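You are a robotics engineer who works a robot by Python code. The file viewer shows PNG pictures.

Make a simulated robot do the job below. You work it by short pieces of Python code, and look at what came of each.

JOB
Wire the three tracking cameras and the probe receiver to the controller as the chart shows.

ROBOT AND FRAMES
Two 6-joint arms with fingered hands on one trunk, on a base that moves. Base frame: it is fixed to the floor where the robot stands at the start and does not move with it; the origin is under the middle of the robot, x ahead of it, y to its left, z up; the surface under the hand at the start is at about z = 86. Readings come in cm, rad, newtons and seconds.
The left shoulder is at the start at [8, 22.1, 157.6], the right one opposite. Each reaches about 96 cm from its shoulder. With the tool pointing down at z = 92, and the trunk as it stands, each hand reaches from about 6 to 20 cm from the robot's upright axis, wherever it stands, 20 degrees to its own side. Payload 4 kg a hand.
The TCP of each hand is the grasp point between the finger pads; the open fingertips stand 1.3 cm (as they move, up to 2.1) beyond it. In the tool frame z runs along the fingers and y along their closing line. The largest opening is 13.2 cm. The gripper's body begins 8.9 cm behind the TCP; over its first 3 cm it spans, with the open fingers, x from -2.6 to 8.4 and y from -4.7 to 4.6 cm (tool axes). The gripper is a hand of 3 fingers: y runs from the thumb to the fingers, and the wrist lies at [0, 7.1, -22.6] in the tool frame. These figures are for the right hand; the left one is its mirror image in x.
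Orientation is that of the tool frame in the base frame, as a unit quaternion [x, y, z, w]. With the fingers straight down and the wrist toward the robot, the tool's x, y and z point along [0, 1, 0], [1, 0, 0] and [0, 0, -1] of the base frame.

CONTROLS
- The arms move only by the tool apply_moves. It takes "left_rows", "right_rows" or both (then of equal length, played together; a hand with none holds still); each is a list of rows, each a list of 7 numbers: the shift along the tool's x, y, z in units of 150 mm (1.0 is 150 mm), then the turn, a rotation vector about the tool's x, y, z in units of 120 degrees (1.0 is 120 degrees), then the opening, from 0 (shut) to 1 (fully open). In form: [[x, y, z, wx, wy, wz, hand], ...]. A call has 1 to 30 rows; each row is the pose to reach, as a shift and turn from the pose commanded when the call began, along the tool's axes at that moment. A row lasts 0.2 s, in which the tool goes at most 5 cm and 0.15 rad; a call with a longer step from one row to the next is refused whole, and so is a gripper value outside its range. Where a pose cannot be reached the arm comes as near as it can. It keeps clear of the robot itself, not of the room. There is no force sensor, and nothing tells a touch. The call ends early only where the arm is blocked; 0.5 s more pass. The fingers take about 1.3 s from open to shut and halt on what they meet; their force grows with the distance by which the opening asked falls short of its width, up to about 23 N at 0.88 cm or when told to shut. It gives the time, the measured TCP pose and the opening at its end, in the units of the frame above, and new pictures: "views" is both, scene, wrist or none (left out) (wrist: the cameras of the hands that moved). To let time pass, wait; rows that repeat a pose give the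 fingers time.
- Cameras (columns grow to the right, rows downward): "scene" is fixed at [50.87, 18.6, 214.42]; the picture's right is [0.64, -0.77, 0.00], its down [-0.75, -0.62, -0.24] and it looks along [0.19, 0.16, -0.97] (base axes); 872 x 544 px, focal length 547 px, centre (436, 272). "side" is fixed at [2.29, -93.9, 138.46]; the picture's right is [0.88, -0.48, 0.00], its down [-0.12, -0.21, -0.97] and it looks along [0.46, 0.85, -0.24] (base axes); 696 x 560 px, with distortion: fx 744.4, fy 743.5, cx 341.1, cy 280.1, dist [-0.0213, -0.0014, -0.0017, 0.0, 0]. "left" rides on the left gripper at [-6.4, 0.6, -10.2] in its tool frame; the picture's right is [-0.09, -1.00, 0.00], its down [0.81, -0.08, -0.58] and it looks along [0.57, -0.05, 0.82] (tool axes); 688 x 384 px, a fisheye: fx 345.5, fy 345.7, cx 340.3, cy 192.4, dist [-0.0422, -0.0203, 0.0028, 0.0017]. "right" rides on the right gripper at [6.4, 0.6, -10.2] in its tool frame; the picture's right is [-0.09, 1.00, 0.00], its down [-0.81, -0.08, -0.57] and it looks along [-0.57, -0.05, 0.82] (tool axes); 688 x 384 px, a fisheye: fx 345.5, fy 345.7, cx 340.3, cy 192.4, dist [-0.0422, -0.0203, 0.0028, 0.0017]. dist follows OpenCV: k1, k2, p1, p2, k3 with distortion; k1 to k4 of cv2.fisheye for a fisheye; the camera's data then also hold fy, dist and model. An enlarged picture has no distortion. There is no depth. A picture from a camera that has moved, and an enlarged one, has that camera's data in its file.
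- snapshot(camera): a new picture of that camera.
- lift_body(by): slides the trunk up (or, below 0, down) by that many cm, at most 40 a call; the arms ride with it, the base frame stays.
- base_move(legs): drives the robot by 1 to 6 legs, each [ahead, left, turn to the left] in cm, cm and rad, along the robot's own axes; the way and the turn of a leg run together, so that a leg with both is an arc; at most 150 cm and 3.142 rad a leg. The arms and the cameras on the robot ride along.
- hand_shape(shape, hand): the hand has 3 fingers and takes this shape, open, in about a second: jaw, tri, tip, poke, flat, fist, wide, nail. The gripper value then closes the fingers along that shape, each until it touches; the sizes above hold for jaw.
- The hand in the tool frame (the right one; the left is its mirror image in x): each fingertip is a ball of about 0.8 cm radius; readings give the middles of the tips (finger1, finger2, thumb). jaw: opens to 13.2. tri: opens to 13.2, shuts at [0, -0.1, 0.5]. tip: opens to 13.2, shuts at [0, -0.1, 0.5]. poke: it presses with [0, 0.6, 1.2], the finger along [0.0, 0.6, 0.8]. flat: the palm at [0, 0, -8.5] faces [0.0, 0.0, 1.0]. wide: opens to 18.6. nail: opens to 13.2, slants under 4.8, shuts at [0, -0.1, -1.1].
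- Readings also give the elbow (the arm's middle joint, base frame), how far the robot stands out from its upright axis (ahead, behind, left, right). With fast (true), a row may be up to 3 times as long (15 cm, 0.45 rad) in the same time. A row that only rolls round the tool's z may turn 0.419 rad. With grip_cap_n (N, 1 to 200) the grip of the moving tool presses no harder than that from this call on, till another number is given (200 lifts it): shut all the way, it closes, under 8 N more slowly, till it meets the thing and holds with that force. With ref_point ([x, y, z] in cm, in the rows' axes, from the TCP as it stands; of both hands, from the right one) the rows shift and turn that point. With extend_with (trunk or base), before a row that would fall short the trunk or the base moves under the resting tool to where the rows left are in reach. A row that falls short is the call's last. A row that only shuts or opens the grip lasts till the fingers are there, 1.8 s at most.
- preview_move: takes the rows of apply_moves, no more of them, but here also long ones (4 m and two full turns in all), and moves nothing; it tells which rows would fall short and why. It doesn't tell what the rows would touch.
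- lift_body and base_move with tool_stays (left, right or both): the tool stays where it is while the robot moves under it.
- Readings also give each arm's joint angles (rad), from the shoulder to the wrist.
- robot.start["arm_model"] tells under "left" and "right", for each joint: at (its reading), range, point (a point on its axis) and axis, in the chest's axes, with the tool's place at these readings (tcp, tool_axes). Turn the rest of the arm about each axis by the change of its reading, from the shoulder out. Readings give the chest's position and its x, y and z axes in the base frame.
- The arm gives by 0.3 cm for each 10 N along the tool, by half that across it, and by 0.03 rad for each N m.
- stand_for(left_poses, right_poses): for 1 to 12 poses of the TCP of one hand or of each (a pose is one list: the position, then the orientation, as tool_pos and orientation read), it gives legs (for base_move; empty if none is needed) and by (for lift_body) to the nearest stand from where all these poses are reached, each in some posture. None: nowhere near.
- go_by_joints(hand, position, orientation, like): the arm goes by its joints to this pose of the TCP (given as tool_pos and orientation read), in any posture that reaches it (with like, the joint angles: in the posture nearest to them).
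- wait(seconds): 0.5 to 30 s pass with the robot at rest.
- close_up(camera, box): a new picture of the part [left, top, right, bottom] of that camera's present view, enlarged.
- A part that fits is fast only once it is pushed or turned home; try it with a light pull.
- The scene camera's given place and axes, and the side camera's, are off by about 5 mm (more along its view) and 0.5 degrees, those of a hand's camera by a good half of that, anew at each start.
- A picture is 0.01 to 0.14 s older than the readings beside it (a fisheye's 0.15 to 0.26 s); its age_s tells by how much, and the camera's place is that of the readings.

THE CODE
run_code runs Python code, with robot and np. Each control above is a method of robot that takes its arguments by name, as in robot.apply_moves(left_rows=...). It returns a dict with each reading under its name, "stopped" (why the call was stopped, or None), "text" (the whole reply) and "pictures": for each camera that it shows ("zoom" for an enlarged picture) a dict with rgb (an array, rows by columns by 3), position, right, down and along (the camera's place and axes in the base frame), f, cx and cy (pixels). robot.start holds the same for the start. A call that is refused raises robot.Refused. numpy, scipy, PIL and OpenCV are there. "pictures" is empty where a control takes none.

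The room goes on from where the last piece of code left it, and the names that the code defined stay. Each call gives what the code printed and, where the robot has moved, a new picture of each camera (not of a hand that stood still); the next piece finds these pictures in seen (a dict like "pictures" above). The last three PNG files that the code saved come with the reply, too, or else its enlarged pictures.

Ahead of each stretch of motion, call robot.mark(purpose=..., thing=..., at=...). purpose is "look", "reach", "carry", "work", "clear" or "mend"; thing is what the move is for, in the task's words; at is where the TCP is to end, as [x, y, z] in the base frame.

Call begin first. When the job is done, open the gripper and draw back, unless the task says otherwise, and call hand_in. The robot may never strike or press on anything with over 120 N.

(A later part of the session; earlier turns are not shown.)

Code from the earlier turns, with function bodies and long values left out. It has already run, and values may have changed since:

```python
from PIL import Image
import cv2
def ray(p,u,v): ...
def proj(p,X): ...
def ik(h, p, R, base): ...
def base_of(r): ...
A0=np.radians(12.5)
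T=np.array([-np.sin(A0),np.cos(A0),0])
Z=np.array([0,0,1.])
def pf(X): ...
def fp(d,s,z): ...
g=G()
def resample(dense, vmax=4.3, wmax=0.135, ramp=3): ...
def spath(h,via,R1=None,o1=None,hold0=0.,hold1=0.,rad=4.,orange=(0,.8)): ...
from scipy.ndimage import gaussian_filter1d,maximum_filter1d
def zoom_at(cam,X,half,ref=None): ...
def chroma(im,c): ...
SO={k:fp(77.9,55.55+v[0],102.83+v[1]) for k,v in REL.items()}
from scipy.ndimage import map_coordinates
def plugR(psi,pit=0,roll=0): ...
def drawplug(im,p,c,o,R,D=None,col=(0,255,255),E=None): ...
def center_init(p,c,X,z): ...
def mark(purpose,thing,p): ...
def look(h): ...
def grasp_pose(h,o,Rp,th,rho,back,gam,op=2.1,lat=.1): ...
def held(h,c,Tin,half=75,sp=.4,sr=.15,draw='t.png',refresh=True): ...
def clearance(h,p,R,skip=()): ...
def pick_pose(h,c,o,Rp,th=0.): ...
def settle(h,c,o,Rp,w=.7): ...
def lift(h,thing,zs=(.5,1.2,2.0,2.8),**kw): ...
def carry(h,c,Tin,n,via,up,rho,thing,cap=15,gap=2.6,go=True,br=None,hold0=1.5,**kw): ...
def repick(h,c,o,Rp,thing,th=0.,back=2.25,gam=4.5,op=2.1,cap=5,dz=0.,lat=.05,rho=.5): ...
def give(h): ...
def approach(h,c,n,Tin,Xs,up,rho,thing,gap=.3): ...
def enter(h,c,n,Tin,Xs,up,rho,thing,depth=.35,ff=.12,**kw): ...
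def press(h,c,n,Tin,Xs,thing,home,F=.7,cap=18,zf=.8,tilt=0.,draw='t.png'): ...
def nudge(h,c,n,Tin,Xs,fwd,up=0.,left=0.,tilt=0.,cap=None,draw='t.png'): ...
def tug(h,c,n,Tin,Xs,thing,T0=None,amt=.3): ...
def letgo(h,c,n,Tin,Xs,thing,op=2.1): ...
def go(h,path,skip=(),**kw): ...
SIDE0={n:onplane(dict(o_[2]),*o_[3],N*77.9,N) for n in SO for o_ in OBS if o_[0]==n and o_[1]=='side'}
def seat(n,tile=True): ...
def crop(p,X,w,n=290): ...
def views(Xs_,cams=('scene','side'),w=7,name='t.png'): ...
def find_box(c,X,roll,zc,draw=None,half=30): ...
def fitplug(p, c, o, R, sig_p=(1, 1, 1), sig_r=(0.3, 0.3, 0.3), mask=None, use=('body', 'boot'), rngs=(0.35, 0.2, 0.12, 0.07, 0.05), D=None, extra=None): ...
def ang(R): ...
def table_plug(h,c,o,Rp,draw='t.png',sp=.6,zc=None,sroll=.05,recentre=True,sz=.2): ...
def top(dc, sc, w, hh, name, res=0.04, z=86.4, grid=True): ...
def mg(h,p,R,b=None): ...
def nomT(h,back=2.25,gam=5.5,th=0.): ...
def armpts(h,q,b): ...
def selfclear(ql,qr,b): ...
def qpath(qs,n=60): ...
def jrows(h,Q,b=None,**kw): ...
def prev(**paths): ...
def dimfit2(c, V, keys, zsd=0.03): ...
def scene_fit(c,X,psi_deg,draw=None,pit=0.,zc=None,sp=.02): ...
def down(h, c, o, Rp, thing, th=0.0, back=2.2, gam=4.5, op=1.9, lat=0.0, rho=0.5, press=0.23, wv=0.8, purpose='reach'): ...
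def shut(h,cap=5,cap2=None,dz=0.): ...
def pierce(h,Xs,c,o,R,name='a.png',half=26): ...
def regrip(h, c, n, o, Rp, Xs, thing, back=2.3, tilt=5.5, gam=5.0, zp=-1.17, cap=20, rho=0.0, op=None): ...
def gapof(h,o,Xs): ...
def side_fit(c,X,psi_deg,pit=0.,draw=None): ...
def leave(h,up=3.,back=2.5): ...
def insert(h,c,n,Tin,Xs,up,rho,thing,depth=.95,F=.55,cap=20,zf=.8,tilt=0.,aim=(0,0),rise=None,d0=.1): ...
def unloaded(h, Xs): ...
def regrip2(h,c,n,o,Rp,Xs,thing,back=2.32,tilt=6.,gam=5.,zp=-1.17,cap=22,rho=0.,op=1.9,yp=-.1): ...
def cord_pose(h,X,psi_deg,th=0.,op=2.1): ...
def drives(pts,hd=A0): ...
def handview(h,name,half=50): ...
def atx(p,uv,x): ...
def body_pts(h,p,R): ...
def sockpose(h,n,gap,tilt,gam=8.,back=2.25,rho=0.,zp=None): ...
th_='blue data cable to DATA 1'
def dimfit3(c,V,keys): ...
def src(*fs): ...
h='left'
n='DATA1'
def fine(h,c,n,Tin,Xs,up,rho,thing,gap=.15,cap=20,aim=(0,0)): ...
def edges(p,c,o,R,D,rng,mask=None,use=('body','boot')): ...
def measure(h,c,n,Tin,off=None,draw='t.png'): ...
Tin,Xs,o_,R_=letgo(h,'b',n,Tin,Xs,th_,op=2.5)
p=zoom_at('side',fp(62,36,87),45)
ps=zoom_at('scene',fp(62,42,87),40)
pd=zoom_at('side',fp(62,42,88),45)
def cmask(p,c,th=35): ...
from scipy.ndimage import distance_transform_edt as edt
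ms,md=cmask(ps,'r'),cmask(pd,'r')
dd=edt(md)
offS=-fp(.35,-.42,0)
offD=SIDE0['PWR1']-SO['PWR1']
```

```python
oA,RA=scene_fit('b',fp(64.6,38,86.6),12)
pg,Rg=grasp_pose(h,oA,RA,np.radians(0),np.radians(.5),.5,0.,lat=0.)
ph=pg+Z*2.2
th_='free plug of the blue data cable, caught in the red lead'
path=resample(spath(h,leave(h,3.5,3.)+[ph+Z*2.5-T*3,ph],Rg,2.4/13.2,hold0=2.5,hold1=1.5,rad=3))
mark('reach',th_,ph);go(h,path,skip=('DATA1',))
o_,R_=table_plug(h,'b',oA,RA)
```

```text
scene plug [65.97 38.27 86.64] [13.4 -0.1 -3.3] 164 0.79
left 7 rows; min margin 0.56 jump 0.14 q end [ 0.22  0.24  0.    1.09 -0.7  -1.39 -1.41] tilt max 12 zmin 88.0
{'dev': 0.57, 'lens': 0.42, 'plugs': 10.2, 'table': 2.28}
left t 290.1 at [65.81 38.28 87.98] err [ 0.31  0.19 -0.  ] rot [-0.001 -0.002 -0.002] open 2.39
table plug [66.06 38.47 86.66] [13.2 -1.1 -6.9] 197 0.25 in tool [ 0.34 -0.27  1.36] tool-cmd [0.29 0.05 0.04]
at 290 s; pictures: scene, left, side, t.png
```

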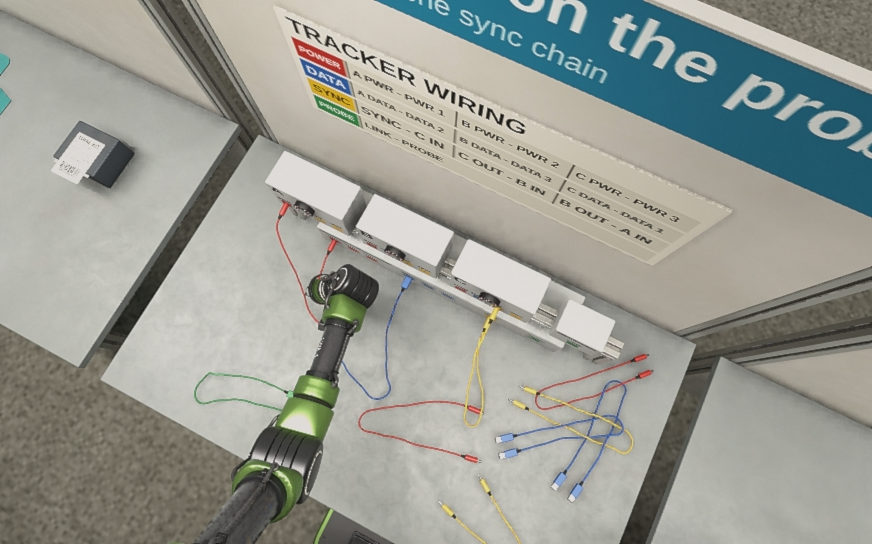

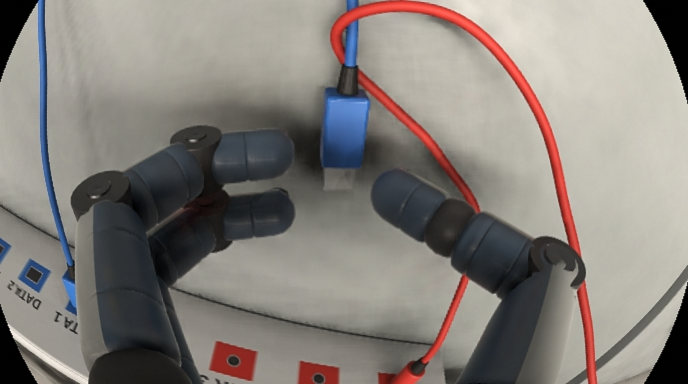

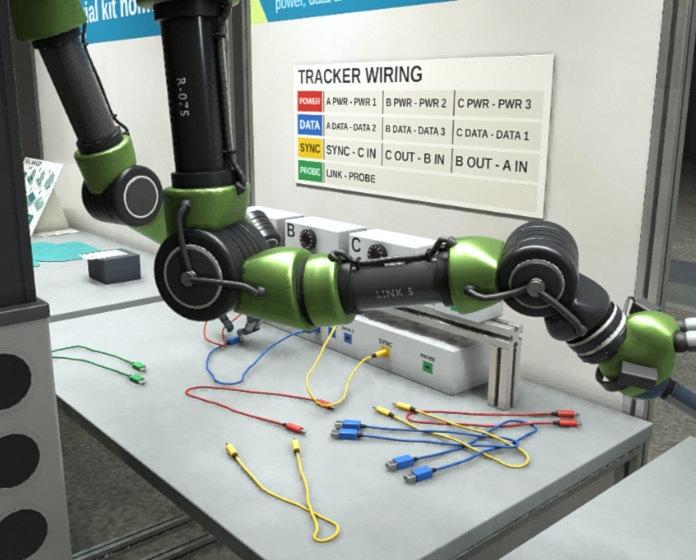

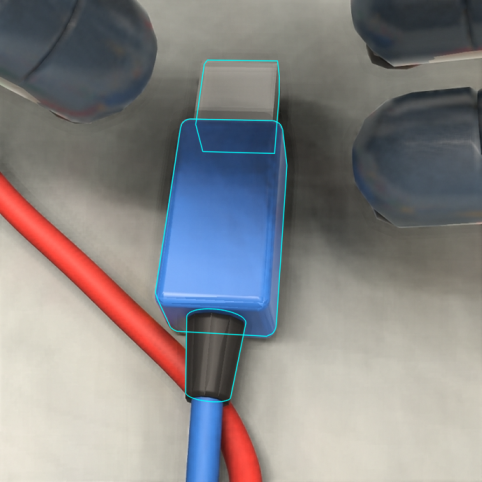

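```python
def strand(ps,ph_,c,ss,dlo,dhi,offS,zlo=85.6,zhi=96,along='s'):
    ms,md=cmask(ps,c),cmask(ph_,c);res_=[]
    for s in ss:
        ds=np.arange(dlo,dhi,.02);mk=(lambda d:fp(d,s,86.4)) if along=='s' else(lambda d:fp(s,d,86.4))
        uv=proj(ps,np.array([mk(d) for d in ds])+offS);v=ms[np.clip(uv[:,1].astype(int),0,ms.shape[0]-1),np.clip(uv[:,0].astype(int),0,ms.shape[1]-1)]
        e=np.flatnonzero(np.diff(np.r_[0,v.astype(int),0]));out=[]
        for a,b_ in zip(e[::2],e[1::2]):
            X=mk((ds[a]+ds[min(b_,len(ds)-1)])/2);C=ps['position']-offS;zs=np.arange(zlo,zhi,.02);L=X+(C-X)*((zs-86.4)/(C[2]-86.4))[:,None]
            u2=proj(ph_,L);w=map_coordinates(md.astype(float),[u2[:,1],u2[:,0]],order=1,mode='constant')>.5;ee=np.flatnonzero(np.diff(np.r_[0,w.astype(int),0]))
            out.append([pf(L[min((i+j)//2,len(L)-1)]).round(1).tolist() for i,j in zip(ee[::2],ee[1::2])])
        print(s,out)
offS=-fp(.45,-.36,0)-(o_-oA)*[1,1,0]
strand(ps,g.last[h],'r',np.arange(37,51,1.),57,70,offS)
```

```text
37.0 [[[61.4, 36.8, 87.3]]]
38.0 [[[60.0, 37.7, 87.5]], [[62.7, 38.1, 86.2]]]
39.0 [[[59.6, 38.7, 87.8]], [[63.2, 39.0, 86.3]]]
40.0 [[[59.4, 39.6, 87.9]], [[63.6, 40.0, 86.4]]]
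41.0 [[[59.5, 40.6, 87.8]], [[64.0, 41.0, 86.4]]]
42.0 [[[59.8, 41.6, 87.8]], [[64.5, 42.0, 86.5], [63.8, 39.5, 95.4]]]
43.0 [[[60.2, 42.5, 88.2]], [[65.1, 43.0, 86.5], [64.5, 41.1, 93.3]]]
44.0 [[[60.7, 43.3, 88.7]], [[65.6, 43.9, 86.7]]]
45.0 [[[61.4, 44.2, 89.2]], [[66.4, 45.0, 86.2]]]
46.0 [[[62.3, 44.9, 90.0]], [[68.5, 45.2, 88.9]]]
47.0 [[[63.3, 45.9, 89.8], [63.2, 45.5, 91.1]]]
48.0 [[[64.1, 46.7, 90.6], [64.1, 46.6, 90.9]]]
49.0 [[[64.7, 46.7, 93.4], [64.6, 46.3, 94.6]]]
50.0 [[[65.6, 48.1, 92.0], [65.4, 47.6, 93.6]]]
at 290 s; pictures: none, as the robot has not moved
```

```python
Tin=down(h,'b',o_,R_,th_,0.,.4,0.,2.3,0.,press=.1)
shut(h,5,12)
Tin,pz,o_,R_=held(h,'b',Tin)
```

```text
contact by eye 85.77 by command 85.78
left t 291.4 at [65.54 38.36 85.79] err [0.14 0.09 0.12] rot [ 0.001 -0.004 -0.003] open 2.36
tips pushed up by [-0.08  0.    0.04] [[-1.27, 2.05, -1.11], [1.2, 2.0, -1.07], [0.07, -2.0, -1.12]]
left t 292.6 at [65.46 38.21 85.84] err [ 0.06 -0.07  0.17] rot [ 0.001 -0.002 -0.003] open 1.21
[[-1.22, 1.37, -1.13], [1.13, 1.31, -1.16], [0.03, -1.37, -1.24]]
left t 293.0 at [65.44 38.17 85.82] err [ 0.05 -0.1   0.15] rot [ 0.001 -0.002 -0.003] open 1.15
[[-1.13, 1.25, -1.1], [1.21, 1.2, -1.1], [0.03, -1.37, -1.24]]
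plug [65.989 38.608 86.833] [12.7  0.2 -1. ] n 161 0.42 [0.012 0.007 0.019 0.009 0.006 0.003] | in tool [ 0.62 -0.02 -1.11] theta -0.3 yaw-to-thumb -0.6
at 293 s; pictures: scene, left, side, t.png
```

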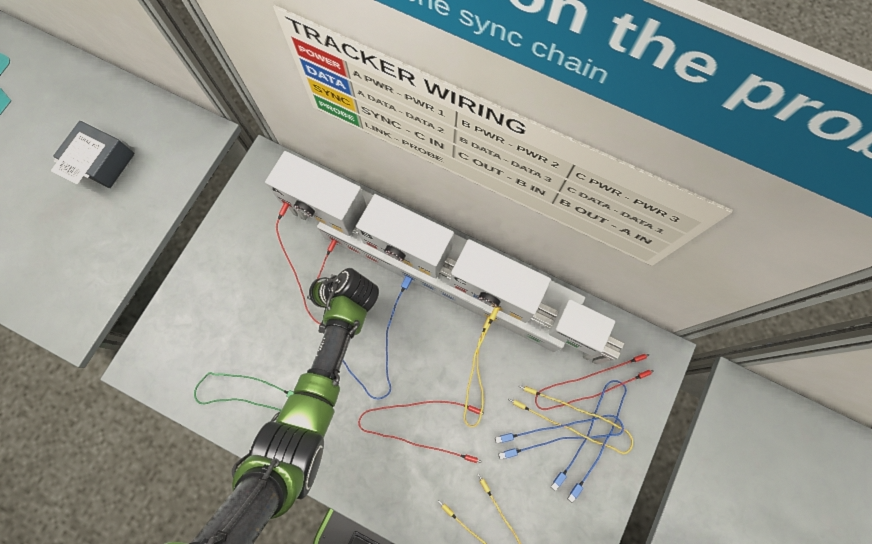

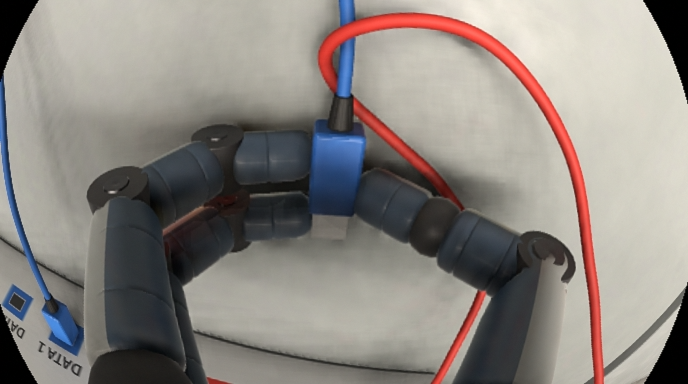

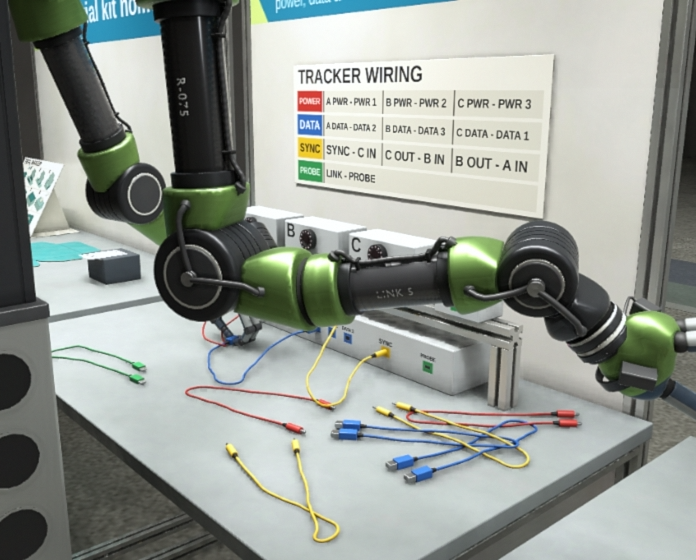

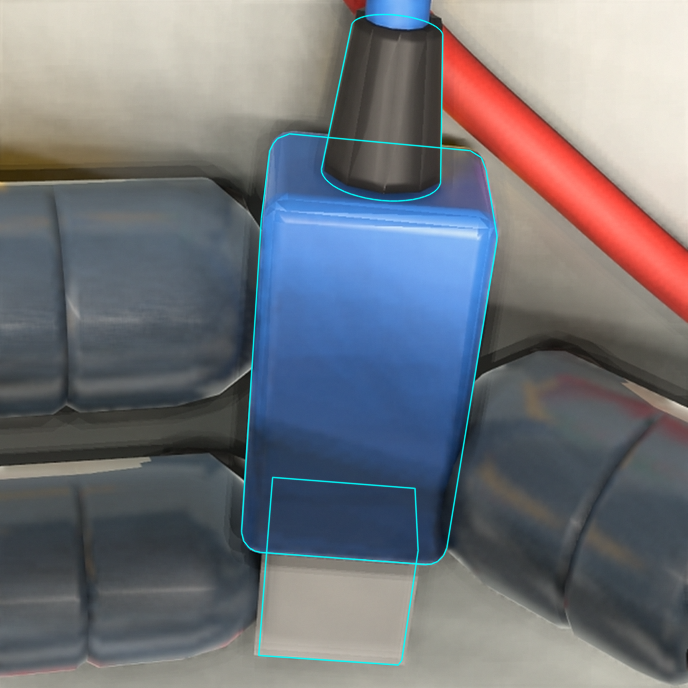

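```python
def plugmove(h,Tin,keys,n_=12):
    # keys: (d,s of the front face, lift of the lowest edge, heading deg, pitch deg) in the command frame
    p0,R0=g.cmd[h];o0=p0+R0@Tin[0];Rp0=R0@Tin[1];a0=np.degrees(np.arctan2(Rp0[1,0],Rp0[0,0])-A0);pit0=np.degrees(np.arcsin(Rp0[2,0]))
    K=[np.r_[pf(o0),a0,pit0]]+[np.r_[d,s,g.z0+l+2.77*max(0,np.sin(np.radians(pt))),a,pt] for d,s,l,a,pt in keys];out=[]
    for A_,B_ in zip(K[:-1],K[1:]):
        for t in np.linspace(0,1,n_,endpoint=False): out.append(A_+(B_-A_)*t)
    out=np.array(out+[K[-1]]);sm=gaussian_filter1d(np.pad(out,((8,8),(0,0)),'reflect',reflect_type='odd'),2,axis=0)[8:-8];res_=[]
    B0=plugR(A0+np.radians(a0),np.radians(pit0))
    for k in sm:
        dR=plugR(A0+np.radians(k[3]),np.radians(k[4]))@B0.T;R=dR@R0;res_.append((fp(*k[:3])-R@Tin[0],R,0.))
    return res_
p0,R0=g.cmd[h];oc=p0+R0@Tin[0];print(pf(oc));g.z0=oc[2]+.13
path=resample(plugmove(h,Tin,[(66.0,38.7,.7,12,3),(64.7,40.7,.6,-18,6),(63.7,41.05,.12,-18,10)]),vmax=1.2,wmax=.1,ramp=2)
mark('mend',th_,path[-1][0]);go(h,path)
Tin,pz,o_,R_=held(h,'b',Tin,half=110)
Image.fromarray(zoom_at('side',fp(61,42,88),30)['rgb']).save('a.png')
```

```text
[65.999 38.449 86.785]
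left 8 rows; min margin 0.68 jump 0.11 q end [ 0.39  0.03  0.    1.3  -0.58 -0.83 -1.93] tilt max 10 zmin 86.2
{'dev': 7.22, 'lens': 6.07, 'plugs': 8.82, 'table': 0.38}
left t 295.2 at [63.2  41.05 86.27] err [-0.08 -0.09 -0.04] rot [-0.001 -0.003 -0.002] open 1.1
plug [63.603 41.077 87.437] [-17.8  10.5   0.8] n 142 0.26 [0.021 0.005 0.024 0.011 0.008 0.004] | in tool [ 0.6  -0.03 -1.16] theta -0.7 yaw-to-thumb -0.3
at 295 s; pictures: scene, left, side, t.png, a.png
```

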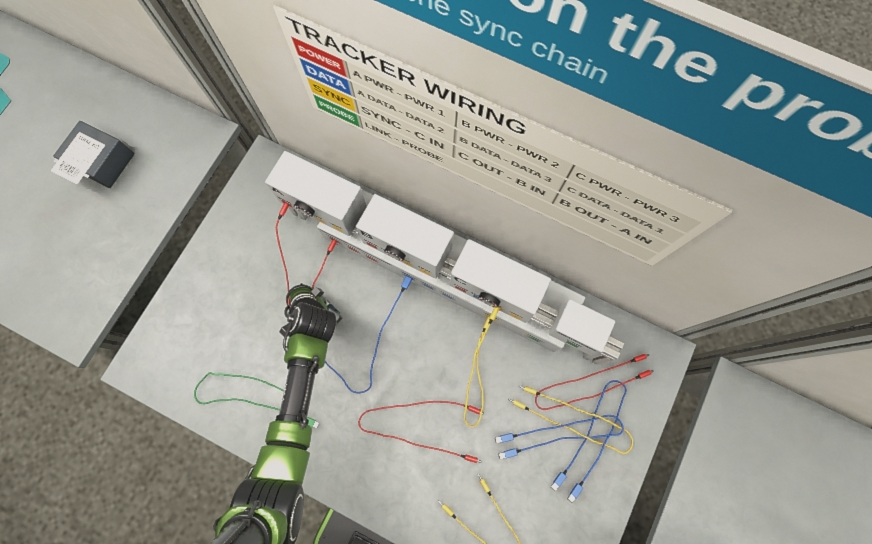

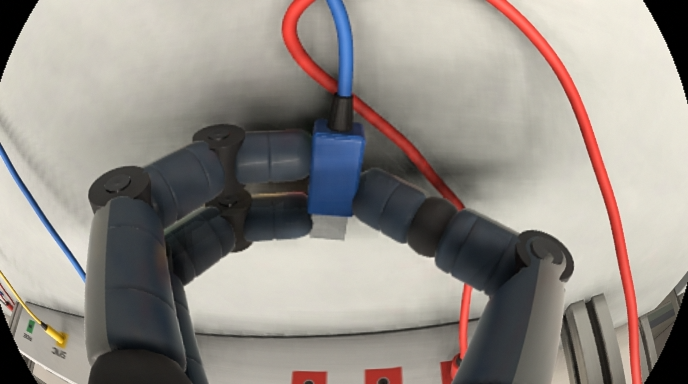

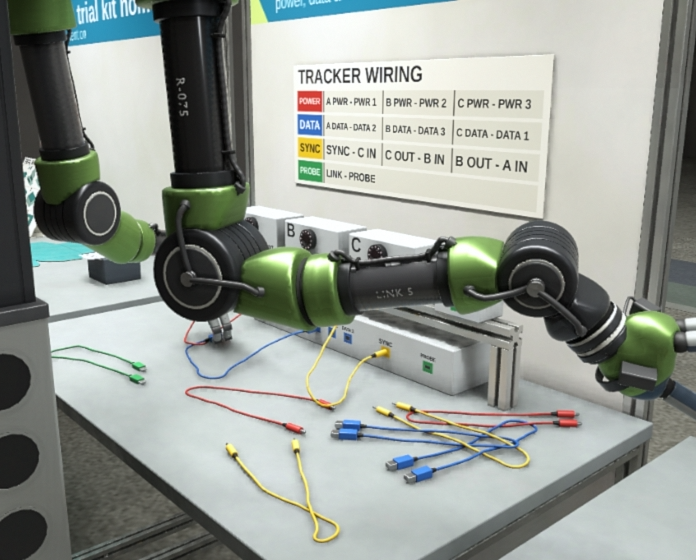

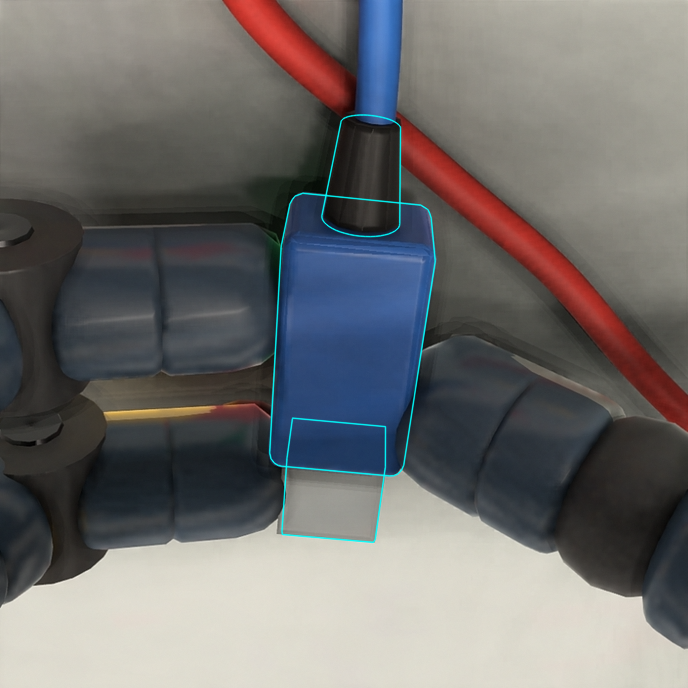

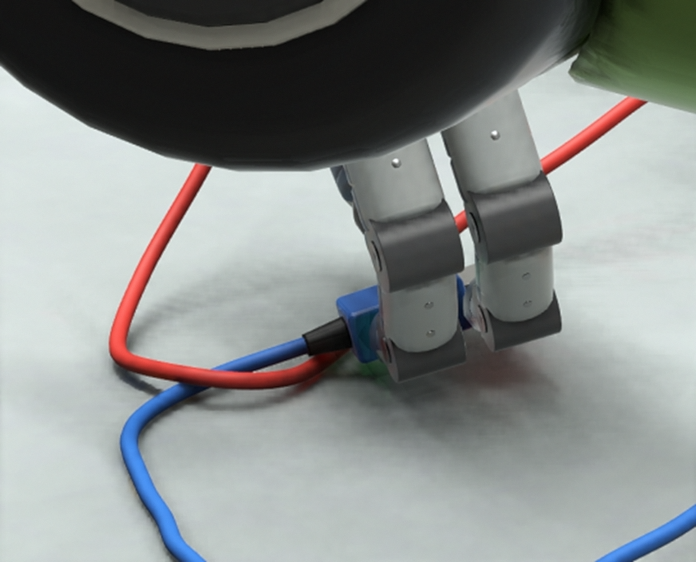

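```python
pd=zoom_at('side',fp(60,42,88),30);md=cmask(pd,'r',25);ph_=g.last[h]
mh=cmask(ph_,'r',25);dist=edt(mh)
from scipy.ndimage import maximum_filter
pts=np.argwhere((dist>=maximum_filter(dist,3)-.3)&(dist>3.5));sel=[]
for y,x in pts:
    if y<200 and x>250 and all(np.hypot(y-a,x-b_)>16 for a,b_ in sel): sel.append((y,x))
for y,x in sorted(sel,key=lambda a:a[1]):
    o0,dv=ray(ph_,x,y);zs=np.arange(85.6,93,.02);L=o0+dv*((zs-o0[2])/dv[2])[:,None]
    u2=proj(pd,L+offD-fp(.3,0,0));w=map_coordinates(md.astype(float),[u2[:,1],u2[:,0]],order=1,mode='constant')>.5;ee=np.flatnonzero(np.diff(np.r_[0,w.astype(int),0]))
    print((x,y),[pf(L[min((i+j)//2,len(L)-1)]).round(1).tolist() for i,j in zip(ee[::2],ee[1::2])],'on table',pf(L[35]).round(1))
im=drawplug(pd['rgb'].copy(),pd,'b',o_+offD-fp(.3,0,0),R_);Image.fromarray(im).save('a.png')
```

```text
(np.int64(289), np.int64(31)) [[57.9, 41.2, 86.5], [56.9, 42.2, 90.5]] on table [58.  41.2 86.3]
(np.int64(292), np.int64(15)) [[57.5, 41.4, 86.6], [56.7, 42.3, 90.3]] on table [57.6 41.4 86.3]
(np.int64(294), np.int64(47)) [[58.5, 41.2, 86.5], [57.1, 42.3, 90.7]] on table [58.5 41.2 86.3]
(np.int64(301), np.int64(0)) [[57.2, 41.8, 86.7], [56.6, 42.4, 89.9]] on table [57.2 41.7 86.3]
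(np.int64(304), np.int64(61)) [[59.0, 41.3, 86.4], [57.2, 42.4, 90.8]] on table [59.  41.3 86.3]
(np.int64(316), np.int64(72)) [[59.5, 41.5, 86.0], [59.4, 41.6, 86.3], [57.4, 42.5, 90.9]] on table [59.4 41.6 86.3]
(np.int64(328), np.int64(83)) [[59.9, 41.8, 86.2], [57.6, 42.6, 91.0]] on table [59.8 41.8 86.3]
(np.int64(356), np.int64(101)) [[60.7, 42.5, 86.1], [57.9, 42.9, 91.1]] on table [60.6 42.5 86.3]
(np.int64(367), np.int64(113)) [[58.1, 43.1, 91.1]] on table [61.  42.7 86.3]
(np.int64(380), np.int64(123)) [[58.3, 43.2, 91.1]] on table [61.5 43.1 86.3]
(np.int64(393), np.int64(134)) [] on table [62.  43.4 86.3]
(np.int64(405), np.int64(145)) [] on table [62.5 43.7 86.3]
(np.int64(417), np.int64(159)) [] on table [63.1 44.1 86.3]
(np.int64(429), np.int64(173)) [] on table [63.8 44.5 86.3]
(np.int64(440), np.int64(186)) [] on table [64.5 44.8 86.3]
(np.int64(452), np.int64(198)) [] on table [65.3 45.3 86.3]
(np.int64(499), np.int64(0)) [[57.9, 46.9, 86.3]] on table [57.9 46.9 86.3]
(np.int64(510), np.int64(12)) [[58.2, 47.1, 86.7]] on table [58.3 47.3 86.3]
(np.int64(522), np.int64(23)) [[58.4, 47.4, 86.8]] on table [58.6 47.6 86.3]
(np.int64(533), np.int64(35)) [[58.7, 47.7, 86.9]] on table [59.  48.  86.3]
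(np.int64(544), np.int64(47)) [[59.1, 48.0, 87.0]] on table [59.4 48.4 86.3]
(np.int64(554), np.int64(61)) [[59.4, 48.2, 87.3]] on table [59.9 48.8 86.3]
(np.int64(563), np.int64(75)) [[59.7, 48.5, 87.5]] on table [60.4 49.3 86.3]
(np.int64(571), np.int64(90)) [[60.1, 48.6, 87.8]] on table [61.  49.7 86.3]
(np.int64(577), np.int64(105)) [[60.4, 48.7, 88.1]] on table [61.6 50.1 86.3]
(np.int64(583), np.int64(120)) [[60.7, 48.9, 88.3]] on table [62.2 50.5 86.3]
(np.int64(589), np.int64(136)) [[61.1, 49.0, 88.6]] on table [63.  51.  86.3]
(np.int64(594), np.int64(152)) [[61.4, 49.1, 88.9]] on table [63.9 51.6 86.3]
(np.int64(599), np.int64(168)) [] on table [64.8 52.2 86.3]
(np.int64(605), np.int64(184)) [] on table [65.9 53.  86.3]
at 295 s; pictures: a.png
```

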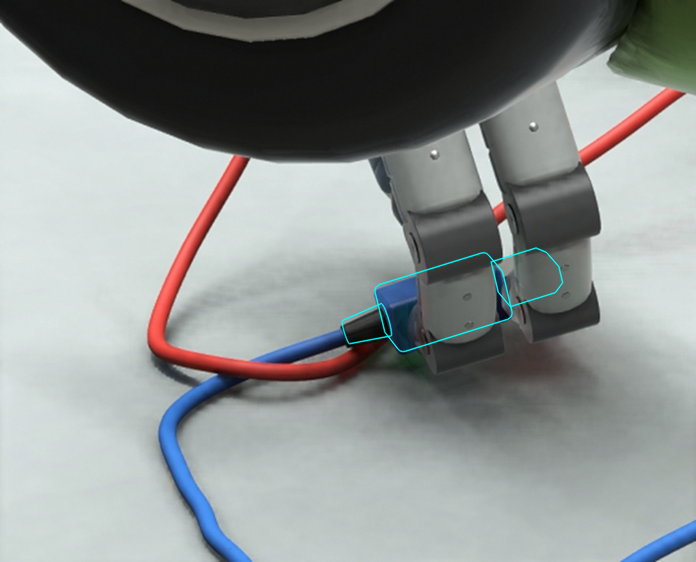

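```python
path=resample(plugmove(h,Tin,[(63.4,41.3,.42,-18,20),(60.3,42.8,.42,-18,22)]),vmax=1.0,wmax=.1,ramp=2)
mark('mend',th_,path[-1][0]);go(h,path)
Tin,pz,o_,R_=held(h,'b',Tin,half=110,draw=None)
Image.fromarray(zoom_at('side',fp(59,43,88),30)['rgb']).save('a.png')
```

```text
left 6 rows; min margin 0.89 jump 0.09 q end [ 0.56 -0.1   0.    1.43 -0.33 -0.6  -2.12] tilt max 21 zmin 86.5
{'dev': 12.86, 'lens': 15.41, 'plugs': 10.05, 'table': 0.51}
left t 296.9 at [60.17 42.87 87.12] err [0.01 0.07 0.04] rot [-0.002  0.     0.001] open 1.12
plug [60.25  42.824 88.296] [-18.2  19.3   1.2] n 150 0.43 [0.028 0.006 0.022 0.012 0.008 0.004] | in tool [ 0.59 -0.03 -1.14] theta 2.0 yaw-to-thumb -0.3
at 297 s; pictures: scene, left, side, a.png
```

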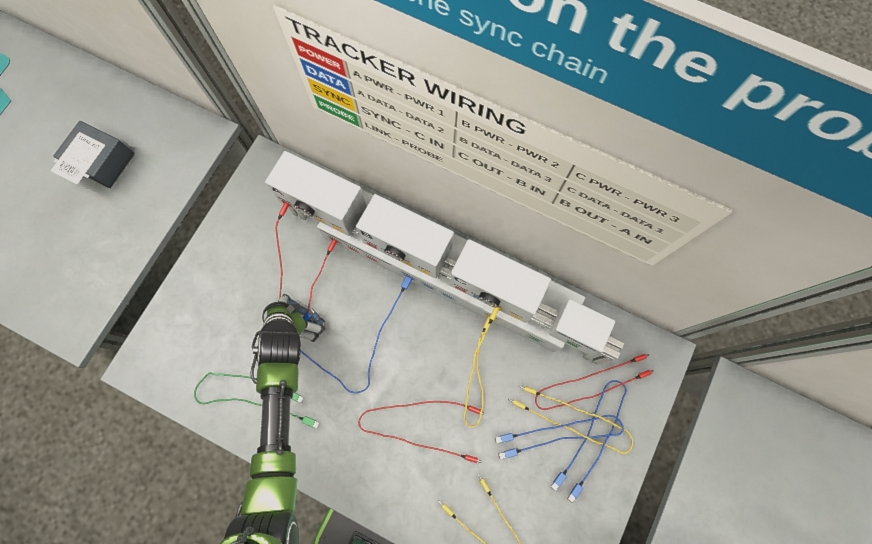

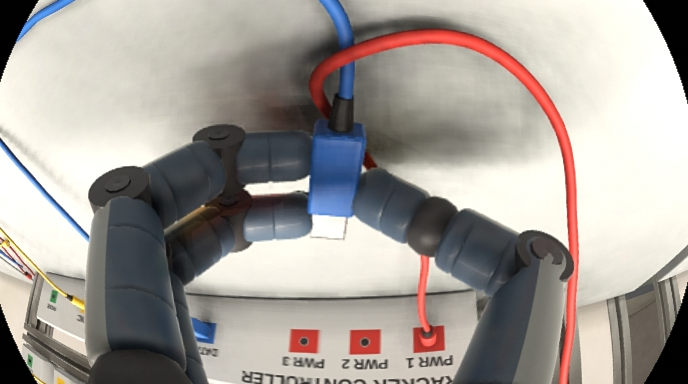

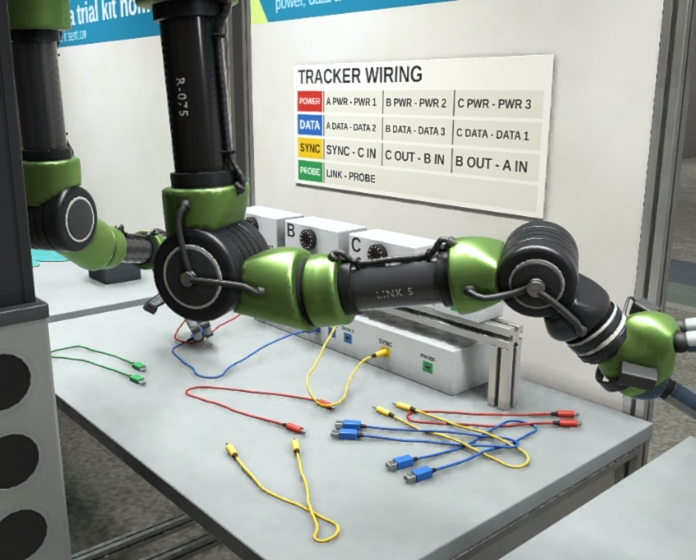

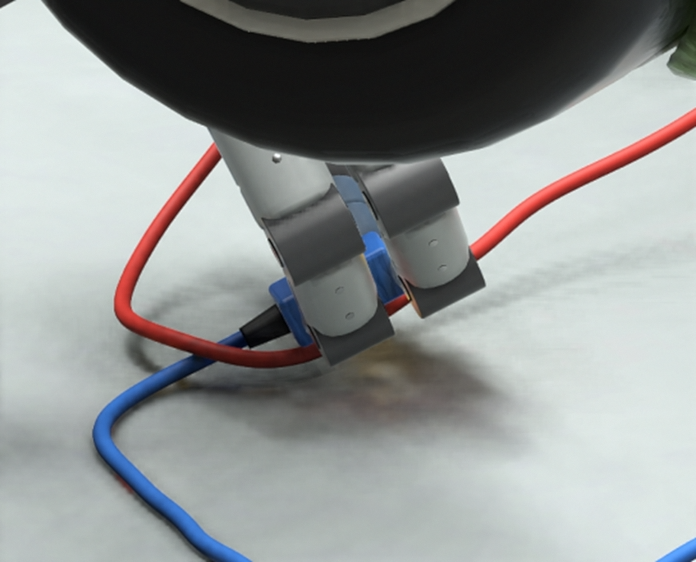

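```python
def trace(h,c,Xc,cond,half=30,zhi=93):
    pd=zoom_at('side',Xc,half);md=cmask(pd,c,25);ph_=g.last[h];mh=cmask(ph_,c,25);dist=edt(mh)
    pts=np.argwhere((dist>=maximum_filter(dist,3)-.3)&(dist>3.5));sel=[]
    for y,x in pts:
        if cond(x,y) and all(np.hypot(y-a,x-b_)>16 for a,b_ in sel): sel.append((y,x))
    for y,x in sorted(sel,key=lambda a:a[1]):
        o0,dv=ray(ph_,x,y);zs=np.arange(85.6,zhi,.02);L=o0+dv*((zs-o0[2])/dv[2])[:,None]
        u2=proj(pd,L+offD-fp(.3,0,0));w=map_coordinates(md.astype(float),[u2[:,1],u2[:,0]],order=1,mode='constant')>.5;ee=np.flatnonzero(np.diff(np.r_[0,w.astype(int),0]))
        print((int(x),int(y)),[pf(L[min((i+j)//2,len(L)-1)]).round(1).tolist() for i,j in zip(ee[::2],ee[1::2])])
trace(h,'r',fp(59,43,88),lambda x,y:y<200 and x>250)
print(pf(o_-R_[:,0]*2.77+R_[:,2]*.644),pf(o_-R_[:,0]*2.77-R_[:,2]*.644),pf(o_-R_[:,0]*3.73))
```

```text
(316, 86) [[56.6, 43.2, 86.7], [54.5, 44.1, 89.5]]
(321, 103) [[57.4, 43.1, 86.5], [54.7, 44.1, 89.7]]
(322, 71) [[56.0, 43.5, 86.9], [54.4, 44.2, 89.2]]
(335, 61) [[55.7, 44.0, 87.0], [54.4, 44.4, 89.0]]
(350, 54) [[55.5, 44.4, 87.1], [54.5, 44.7, 88.7]]
(368, 47) [[55.4, 44.9, 87.1], [54.5, 45.0, 88.4]]
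(369, 162) [[55.8, 44.8, 90.3]]
(385, 42) [[55.3, 45.3, 87.1], [54.7, 45.3, 88.1]]
(405, 38) [[55.0, 45.8, 87.4]]
(422, 36) [[55.1, 46.2, 87.3]]
(439, 36) [[55.2, 46.6, 87.1]]
(455, 38) [[55.4, 47.0, 87.0]]
(471, 42) [[55.7, 47.5, 86.8]]
(486, 48) [[56.0, 47.9, 86.6]]
(500, 56) [[56.4, 48.4, 86.4]]
(513, 66) [[57.2, 49.1, 85.8], [56.4, 48.7, 86.9]]
(525, 77) [[56.7, 49.0, 87.1]]
(536, 89) [[57.0, 49.4, 87.2]]
(546, 103) [[57.4, 49.7, 87.4]]
(554, 117) [[57.8, 50.0, 87.6]]
(561, 132) [[58.3, 50.3, 87.8]]
(566, 148) [[58.7, 50.5, 88.0]]
(569, 164) [[59.1, 50.6, 88.3]]
(570, 180) [[59.5, 50.7, 88.7]]
(571, 196) [[60.0, 50.8, 89.0]]
[57.56  43.693 87.986] [57.974 43.587 86.771] [56.907 43.923 87.06 ]
at 297 s; pictures: 1193_zoom.png
```

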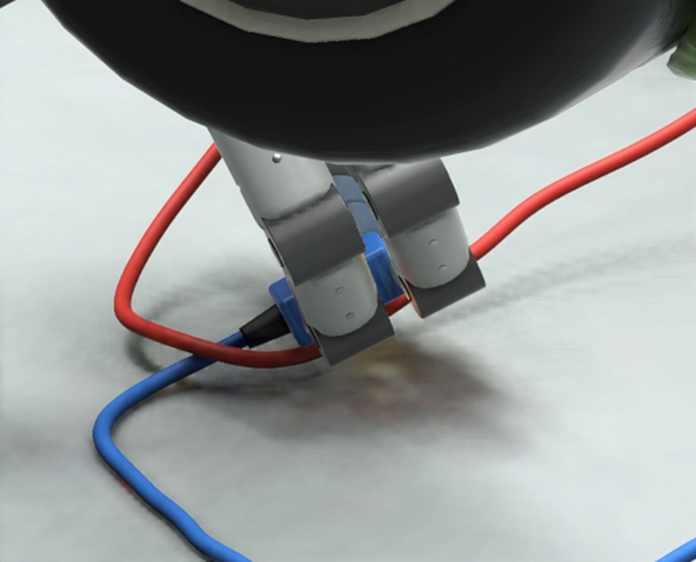

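```python
path=resample(plugmove(h,Tin,[(60.1,42.6,.2,-15,8),(60.1,42.6,.22,-15,0)]),vmax=1.0,wmax=.12,ramp=2)
p1,R1,_=path[-1];path+=[(p1,R1,2.4/13.2)]
mark('mend',th_,p1);go(h,path)
for hd in(-70,-85,-100,80):
    pc,Rc=cord_pose(h,fp(55.2,46.2,86.5),hd,0,1.3);print(hd,[(np.round(x[0],2),round(float(x[1]),2)) for x in ik(h,pc,Rc,base_of(g.r))])
print(robot.start['arm_model']['left'] if 0 else [j['range'] for j in robot.start['arm_model']['left']['joints']] if 'joints' in robot.start['arm_model']['left'] else robot.start['arm_model']['left'].keys())
look(h);trace(h,'r',fp(59,43,88),lambda x,y:y<200 and x>250)
```

```text
left 5 rows; min margin 0.95 jump 0.12 q end [ 0.41  0.02  0.    1.31 -0.64 -0.94 -1.95] tilt max 18 zmin 86.0
{'dev': 15.67, 'lens': 16.16, 'plugs': 13.18, 'table': 0.22}
left t 298.6 at [59.6  42.69 86.01] err [ 0.04 -0.01  0.04] rot [-0.001  0.005  0.   ] open 2.35
-70 [(array([ 0.71, -0.06,  0.  ,  1.39,  0.38, -0.7 ,  2.55]), 0.45), (array([ 0.71, -0.06,  0.  ,  1.39, -2.77,  0.7 , -0.59]), 0.1)]
-85 [(array([ 0.76, -0.03,  0.  ,  1.37,  0.58, -0.84,  2.17]), 0.83), (array([ 0.76, -0.03,  0.  ,  1.37, -2.56,  0.84, -0.97]), 0.3)]
-100 [(array([ 0.8 ,  0.  ,  0.  ,  1.32,  0.69, -1.01,  1.88]), 0.96), (array([ 0.8 ,  0.  ,  0.  ,  1.32, -2.46,  1.01, -1.26]), 0.41)]
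80 [(array([ 0.53,  0.29,  0.  ,  0.95, -0.45, -1.78, -0.69]), 0.22), (array([0.53, 0.29, 0.  , 0.95, 2.69, 1.78, 2.45]), 0.17)]
dict_keys(['at', 'range', 'point', 'axis', 'slides', 'tcp', 'tool_axes'])
(296, 133) [[55.5, 42.9, 90.8]]
(297, 115) [[57.0, 42.1, 86.5], [55.3, 42.9, 90.5]]
(304, 150) [[55.8, 43.0, 90.9]]
(308, 103) [[56.6, 42.5, 86.6], [55.2, 43.1, 90.2]]
(322, 94) [[56.4, 42.9, 86.7], [55.2, 43.4, 89.9]]
(338, 86) [[56.2, 43.4, 86.8], [55.2, 43.6, 89.6]]
(355, 80) [[56.0, 43.9, 86.9], [55.3, 44.0, 89.2]]
(371, 76) [[56.0, 44.4, 86.9], [55.3, 44.3, 88.9]]
(388, 73) [[55.9, 44.8, 87.0], [55.5, 44.7, 88.5]]
(405, 73) [[55.8, 45.2, 87.6]]
(421, 75) [[55.9, 45.6, 87.4]]
(437, 79) [[56.1, 46.1, 87.2]]
(452, 85) [[56.4, 46.6, 87.1]]
(466, 93) [[56.8, 47.0, 86.9]]
(480, 102) [[57.5, 47.8, 85.9], [56.8, 47.3, 87.5]]
(493, 112) [[58.0, 48.4, 85.7], [57.1, 47.6, 87.6]]
(505, 123) [[57.4, 48.0, 87.7]]
(516, 136) [[57.7, 48.3, 87.9]]
(527, 150) [[58.1, 48.6, 88.1]]
(536, 164) [[58.5, 48.9, 88.3]]
(543, 179) [[58.9, 49.1, 88.6]]
(549, 197) [[59.3, 49.3, 88.9]]
at 299 s; pictures: scene, left, side, 1196_zoom.png
```

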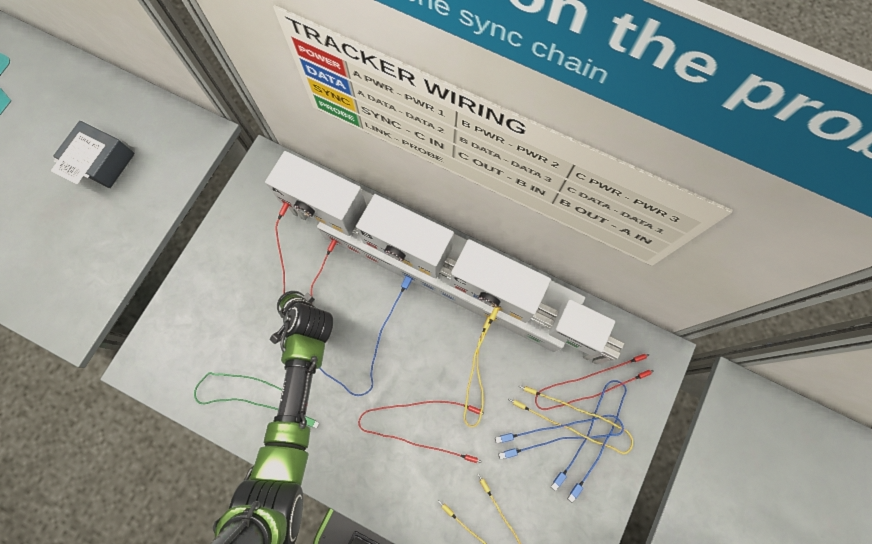

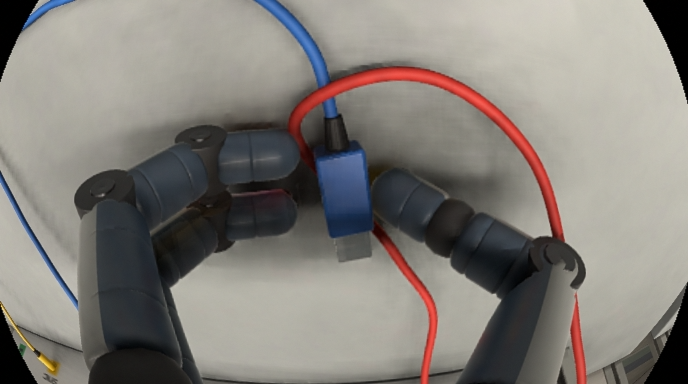

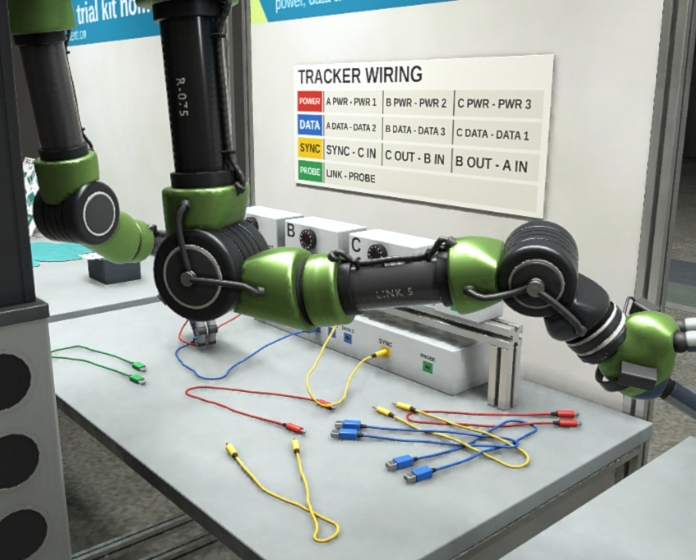

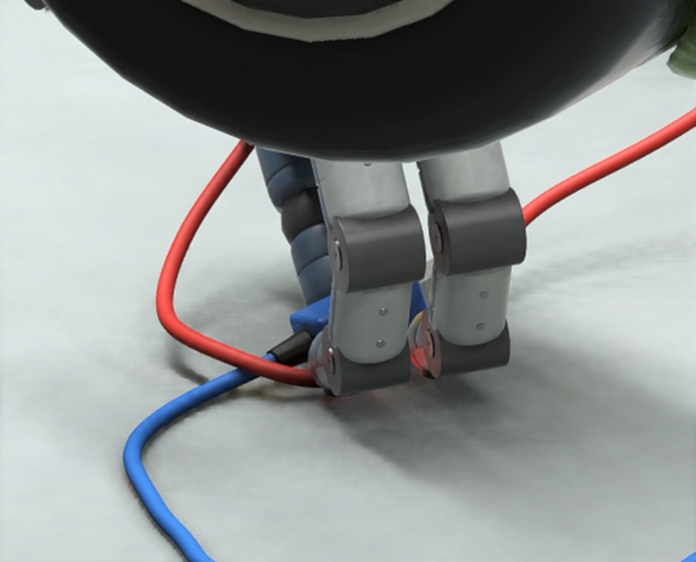

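```python
thr='red power lead caught round the blue plug'
Xp=fp(56.4,46.6,87.15)
pc,Rc=cord_pose(h,Xp,65,0,1.4);pc=pc+Z*.3
p0,R0=g.cmd[h]
path=resample(spath(h,[p0+Z*3.2,pc+Z*3.2,pc+Z*2.2],Rc,1.4/13.2,hold0=2.,hold1=.6,rad=1.5,orange=(.3,.9)))
for X_,hd in[((57,43.5,90.2),70),((61,42.5,90),70),((65,42.5,89.5),70),((64,52,88.5),70)]:
    p_,R2=cord_pose(h,fp(*X_),hd,0,1.4);p_[2]=pc[2]+X_[2]-87.15;print(X_,[(np.round(x[0],2),round(float(x[1]),2)) for x in ik(h,p_,R2,base_of(g.r))][:1],clearance(h,p_,R2))
mark('mend',thr,path[-1][0]);go(h,path)
look(h);trace(h,'r',fp(58,45,88),lambda x,y:200<x<480 and y<300,zhi=89.5)
```

```text
(57, 43.5, 90.2) [(array([ 0.44,  0.23,  0.  ,  1.14, -0.51, -1.86, -0.83]), 0.15)] {'dev': 9.88, 'lens': 10.22, 'plugs': 12.61, 'table': 3.43}
(61, 42.5, 90) [(array([ 0.39,  0.34,  0.  ,  0.98, -0.47, -1.84, -0.75]), 0.17)] {'dev': 5.88, 'lens': 7.32, 'plugs': 9.21, 'table': 3.23}
(65, 42.5, 89.5) [(array([ 0.36,  0.5 ,  0.  ,  0.7 , -0.45, -1.75, -0.68]), 0.26)] {'dev': 1.88, 'lens': 4.49, 'plugs': 5.83, 'table': 2.73}
(64, 52, 88.5) [] {'dev': 2.88, 'lens': 1.68, 'plugs': 5.35, 'table': 1.73}
left 13 rows; min margin 0.24 jump 0.11 q end [ 0.5   0.25  0.    1.08 -0.56 -1.76 -0.94] tilt max 2 zmin 87.4
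{'dev': 10.72, 'lens': 10.04, 'plugs': 12.74, 'table': 1.64}
left t 301.7 at [56.49 46.53 88.33] err [ 0.04 -0.05  0.03] rot [ 0.003 -0.001 -0.002] open 1.41
(202, 284) []
(210, 8) [[58.4, 39.7, 87.1]]
(210, 269) []
(220, 256) []
(226, 12) [[57.9, 40.1, 87.1]]
(240, 20) [[57.6, 40.6, 87.0]]
(251, 32) [[57.4, 41.2, 86.9], [56.7, 41.1, 89.5]]
(258, 187) [[59.6, 46.6, 87.6]]
(262, 45) [[57.3, 41.7, 86.9], [56.7, 41.5, 89.2]]
(270, 59) [[57.3, 42.3, 86.8], [56.8, 42.1, 88.5]]
(276, 74) [[57.3, 42.9, 86.8], [57.2, 42.9, 87.1], [57.0, 42.7, 87.8]]
(277, 123) [[58.1, 44.8, 86.6]]
(279, 90) [[57.3, 43.5, 87.1]]
(279, 107) [[57.7, 44.1, 86.8]]
at 302 s; pictures: scene, left, side, 1200_zoom.png
```

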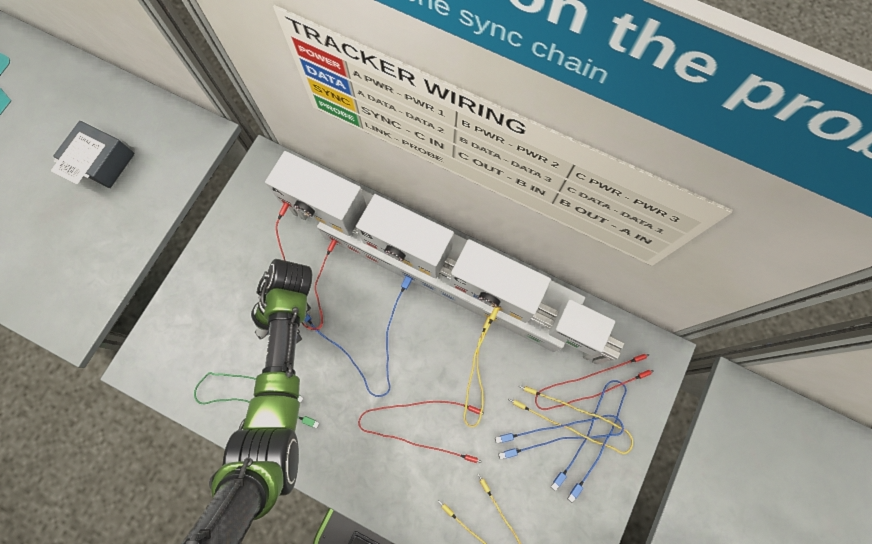

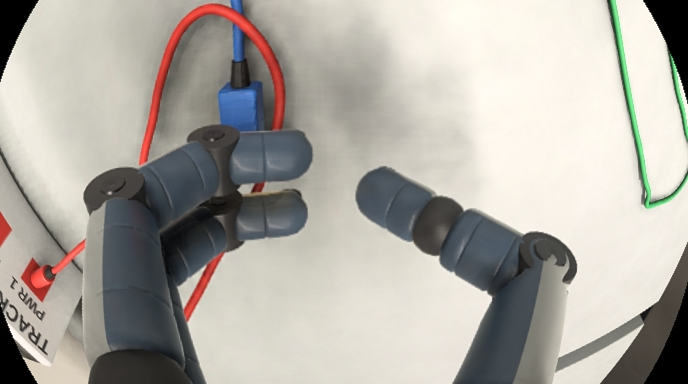

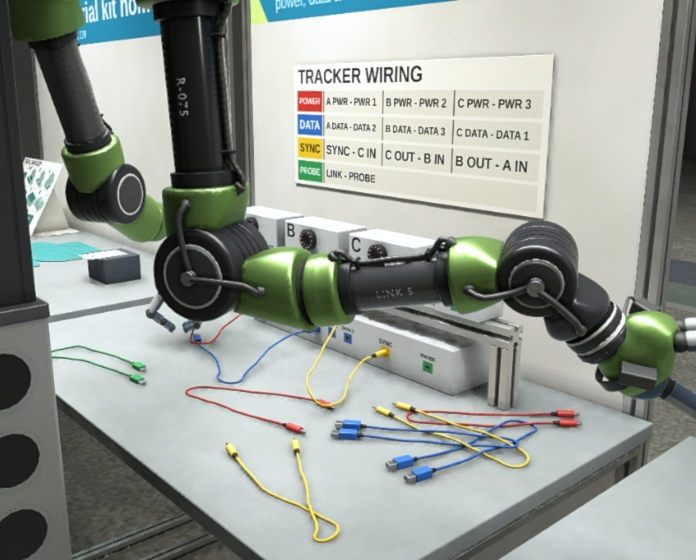

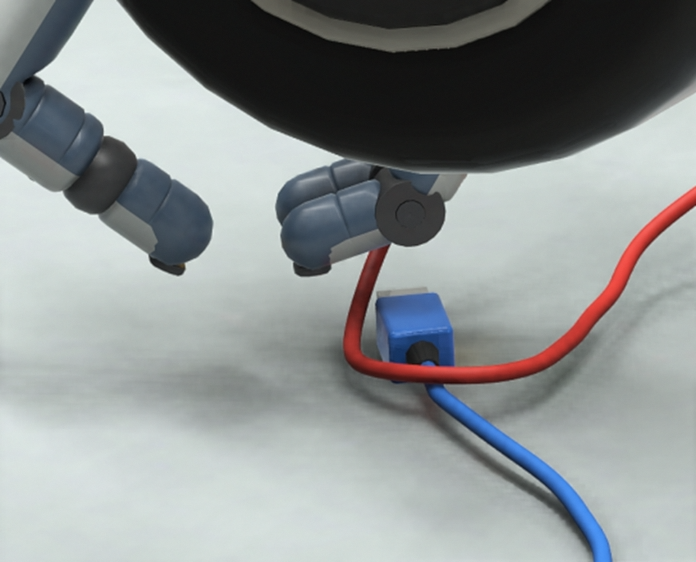

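```python
trace(h,'r',fp(60,42,88),lambda x,y:x<212 and y<170,zhi=89.5)
o_,R_=table_plug(h,'b',fp(59.3,45,86.63),plugR(A0+np.radians(65)),draw=None)
top(58,40,24,24,'top.png',.04)
```

```text
(144, 152) [[64.2, 43.5, 86.7]]
(148, 136) [[63.6, 43.0, 86.7]]
(152, 120) [[62.9, 42.5, 86.7]]
(155, 104) [[62.4, 41.9, 86.7]]
(158, 88) [[61.9, 41.4, 86.7]]
(162, 72) [[61.3, 40.9, 86.8]]
(167, 56) [[60.8, 40.5, 86.8]]
(173, 41) [[60.3, 40.1, 86.9]]
(182, 26) [[59.6, 39.7, 87.0]]
(194, 14) [[59.0, 39.6, 87.0]]
(210, 8) [[58.4, 39.7, 87.1]]
table plug [59.66 44.97 86.65] [66.3  1.9 -1.7] 97 0.86 in tool [-0.08  3.54  1.61] tool-cmd [ 0.04 -0.04 -0.04]
at 302 s; pictures: top.png
```

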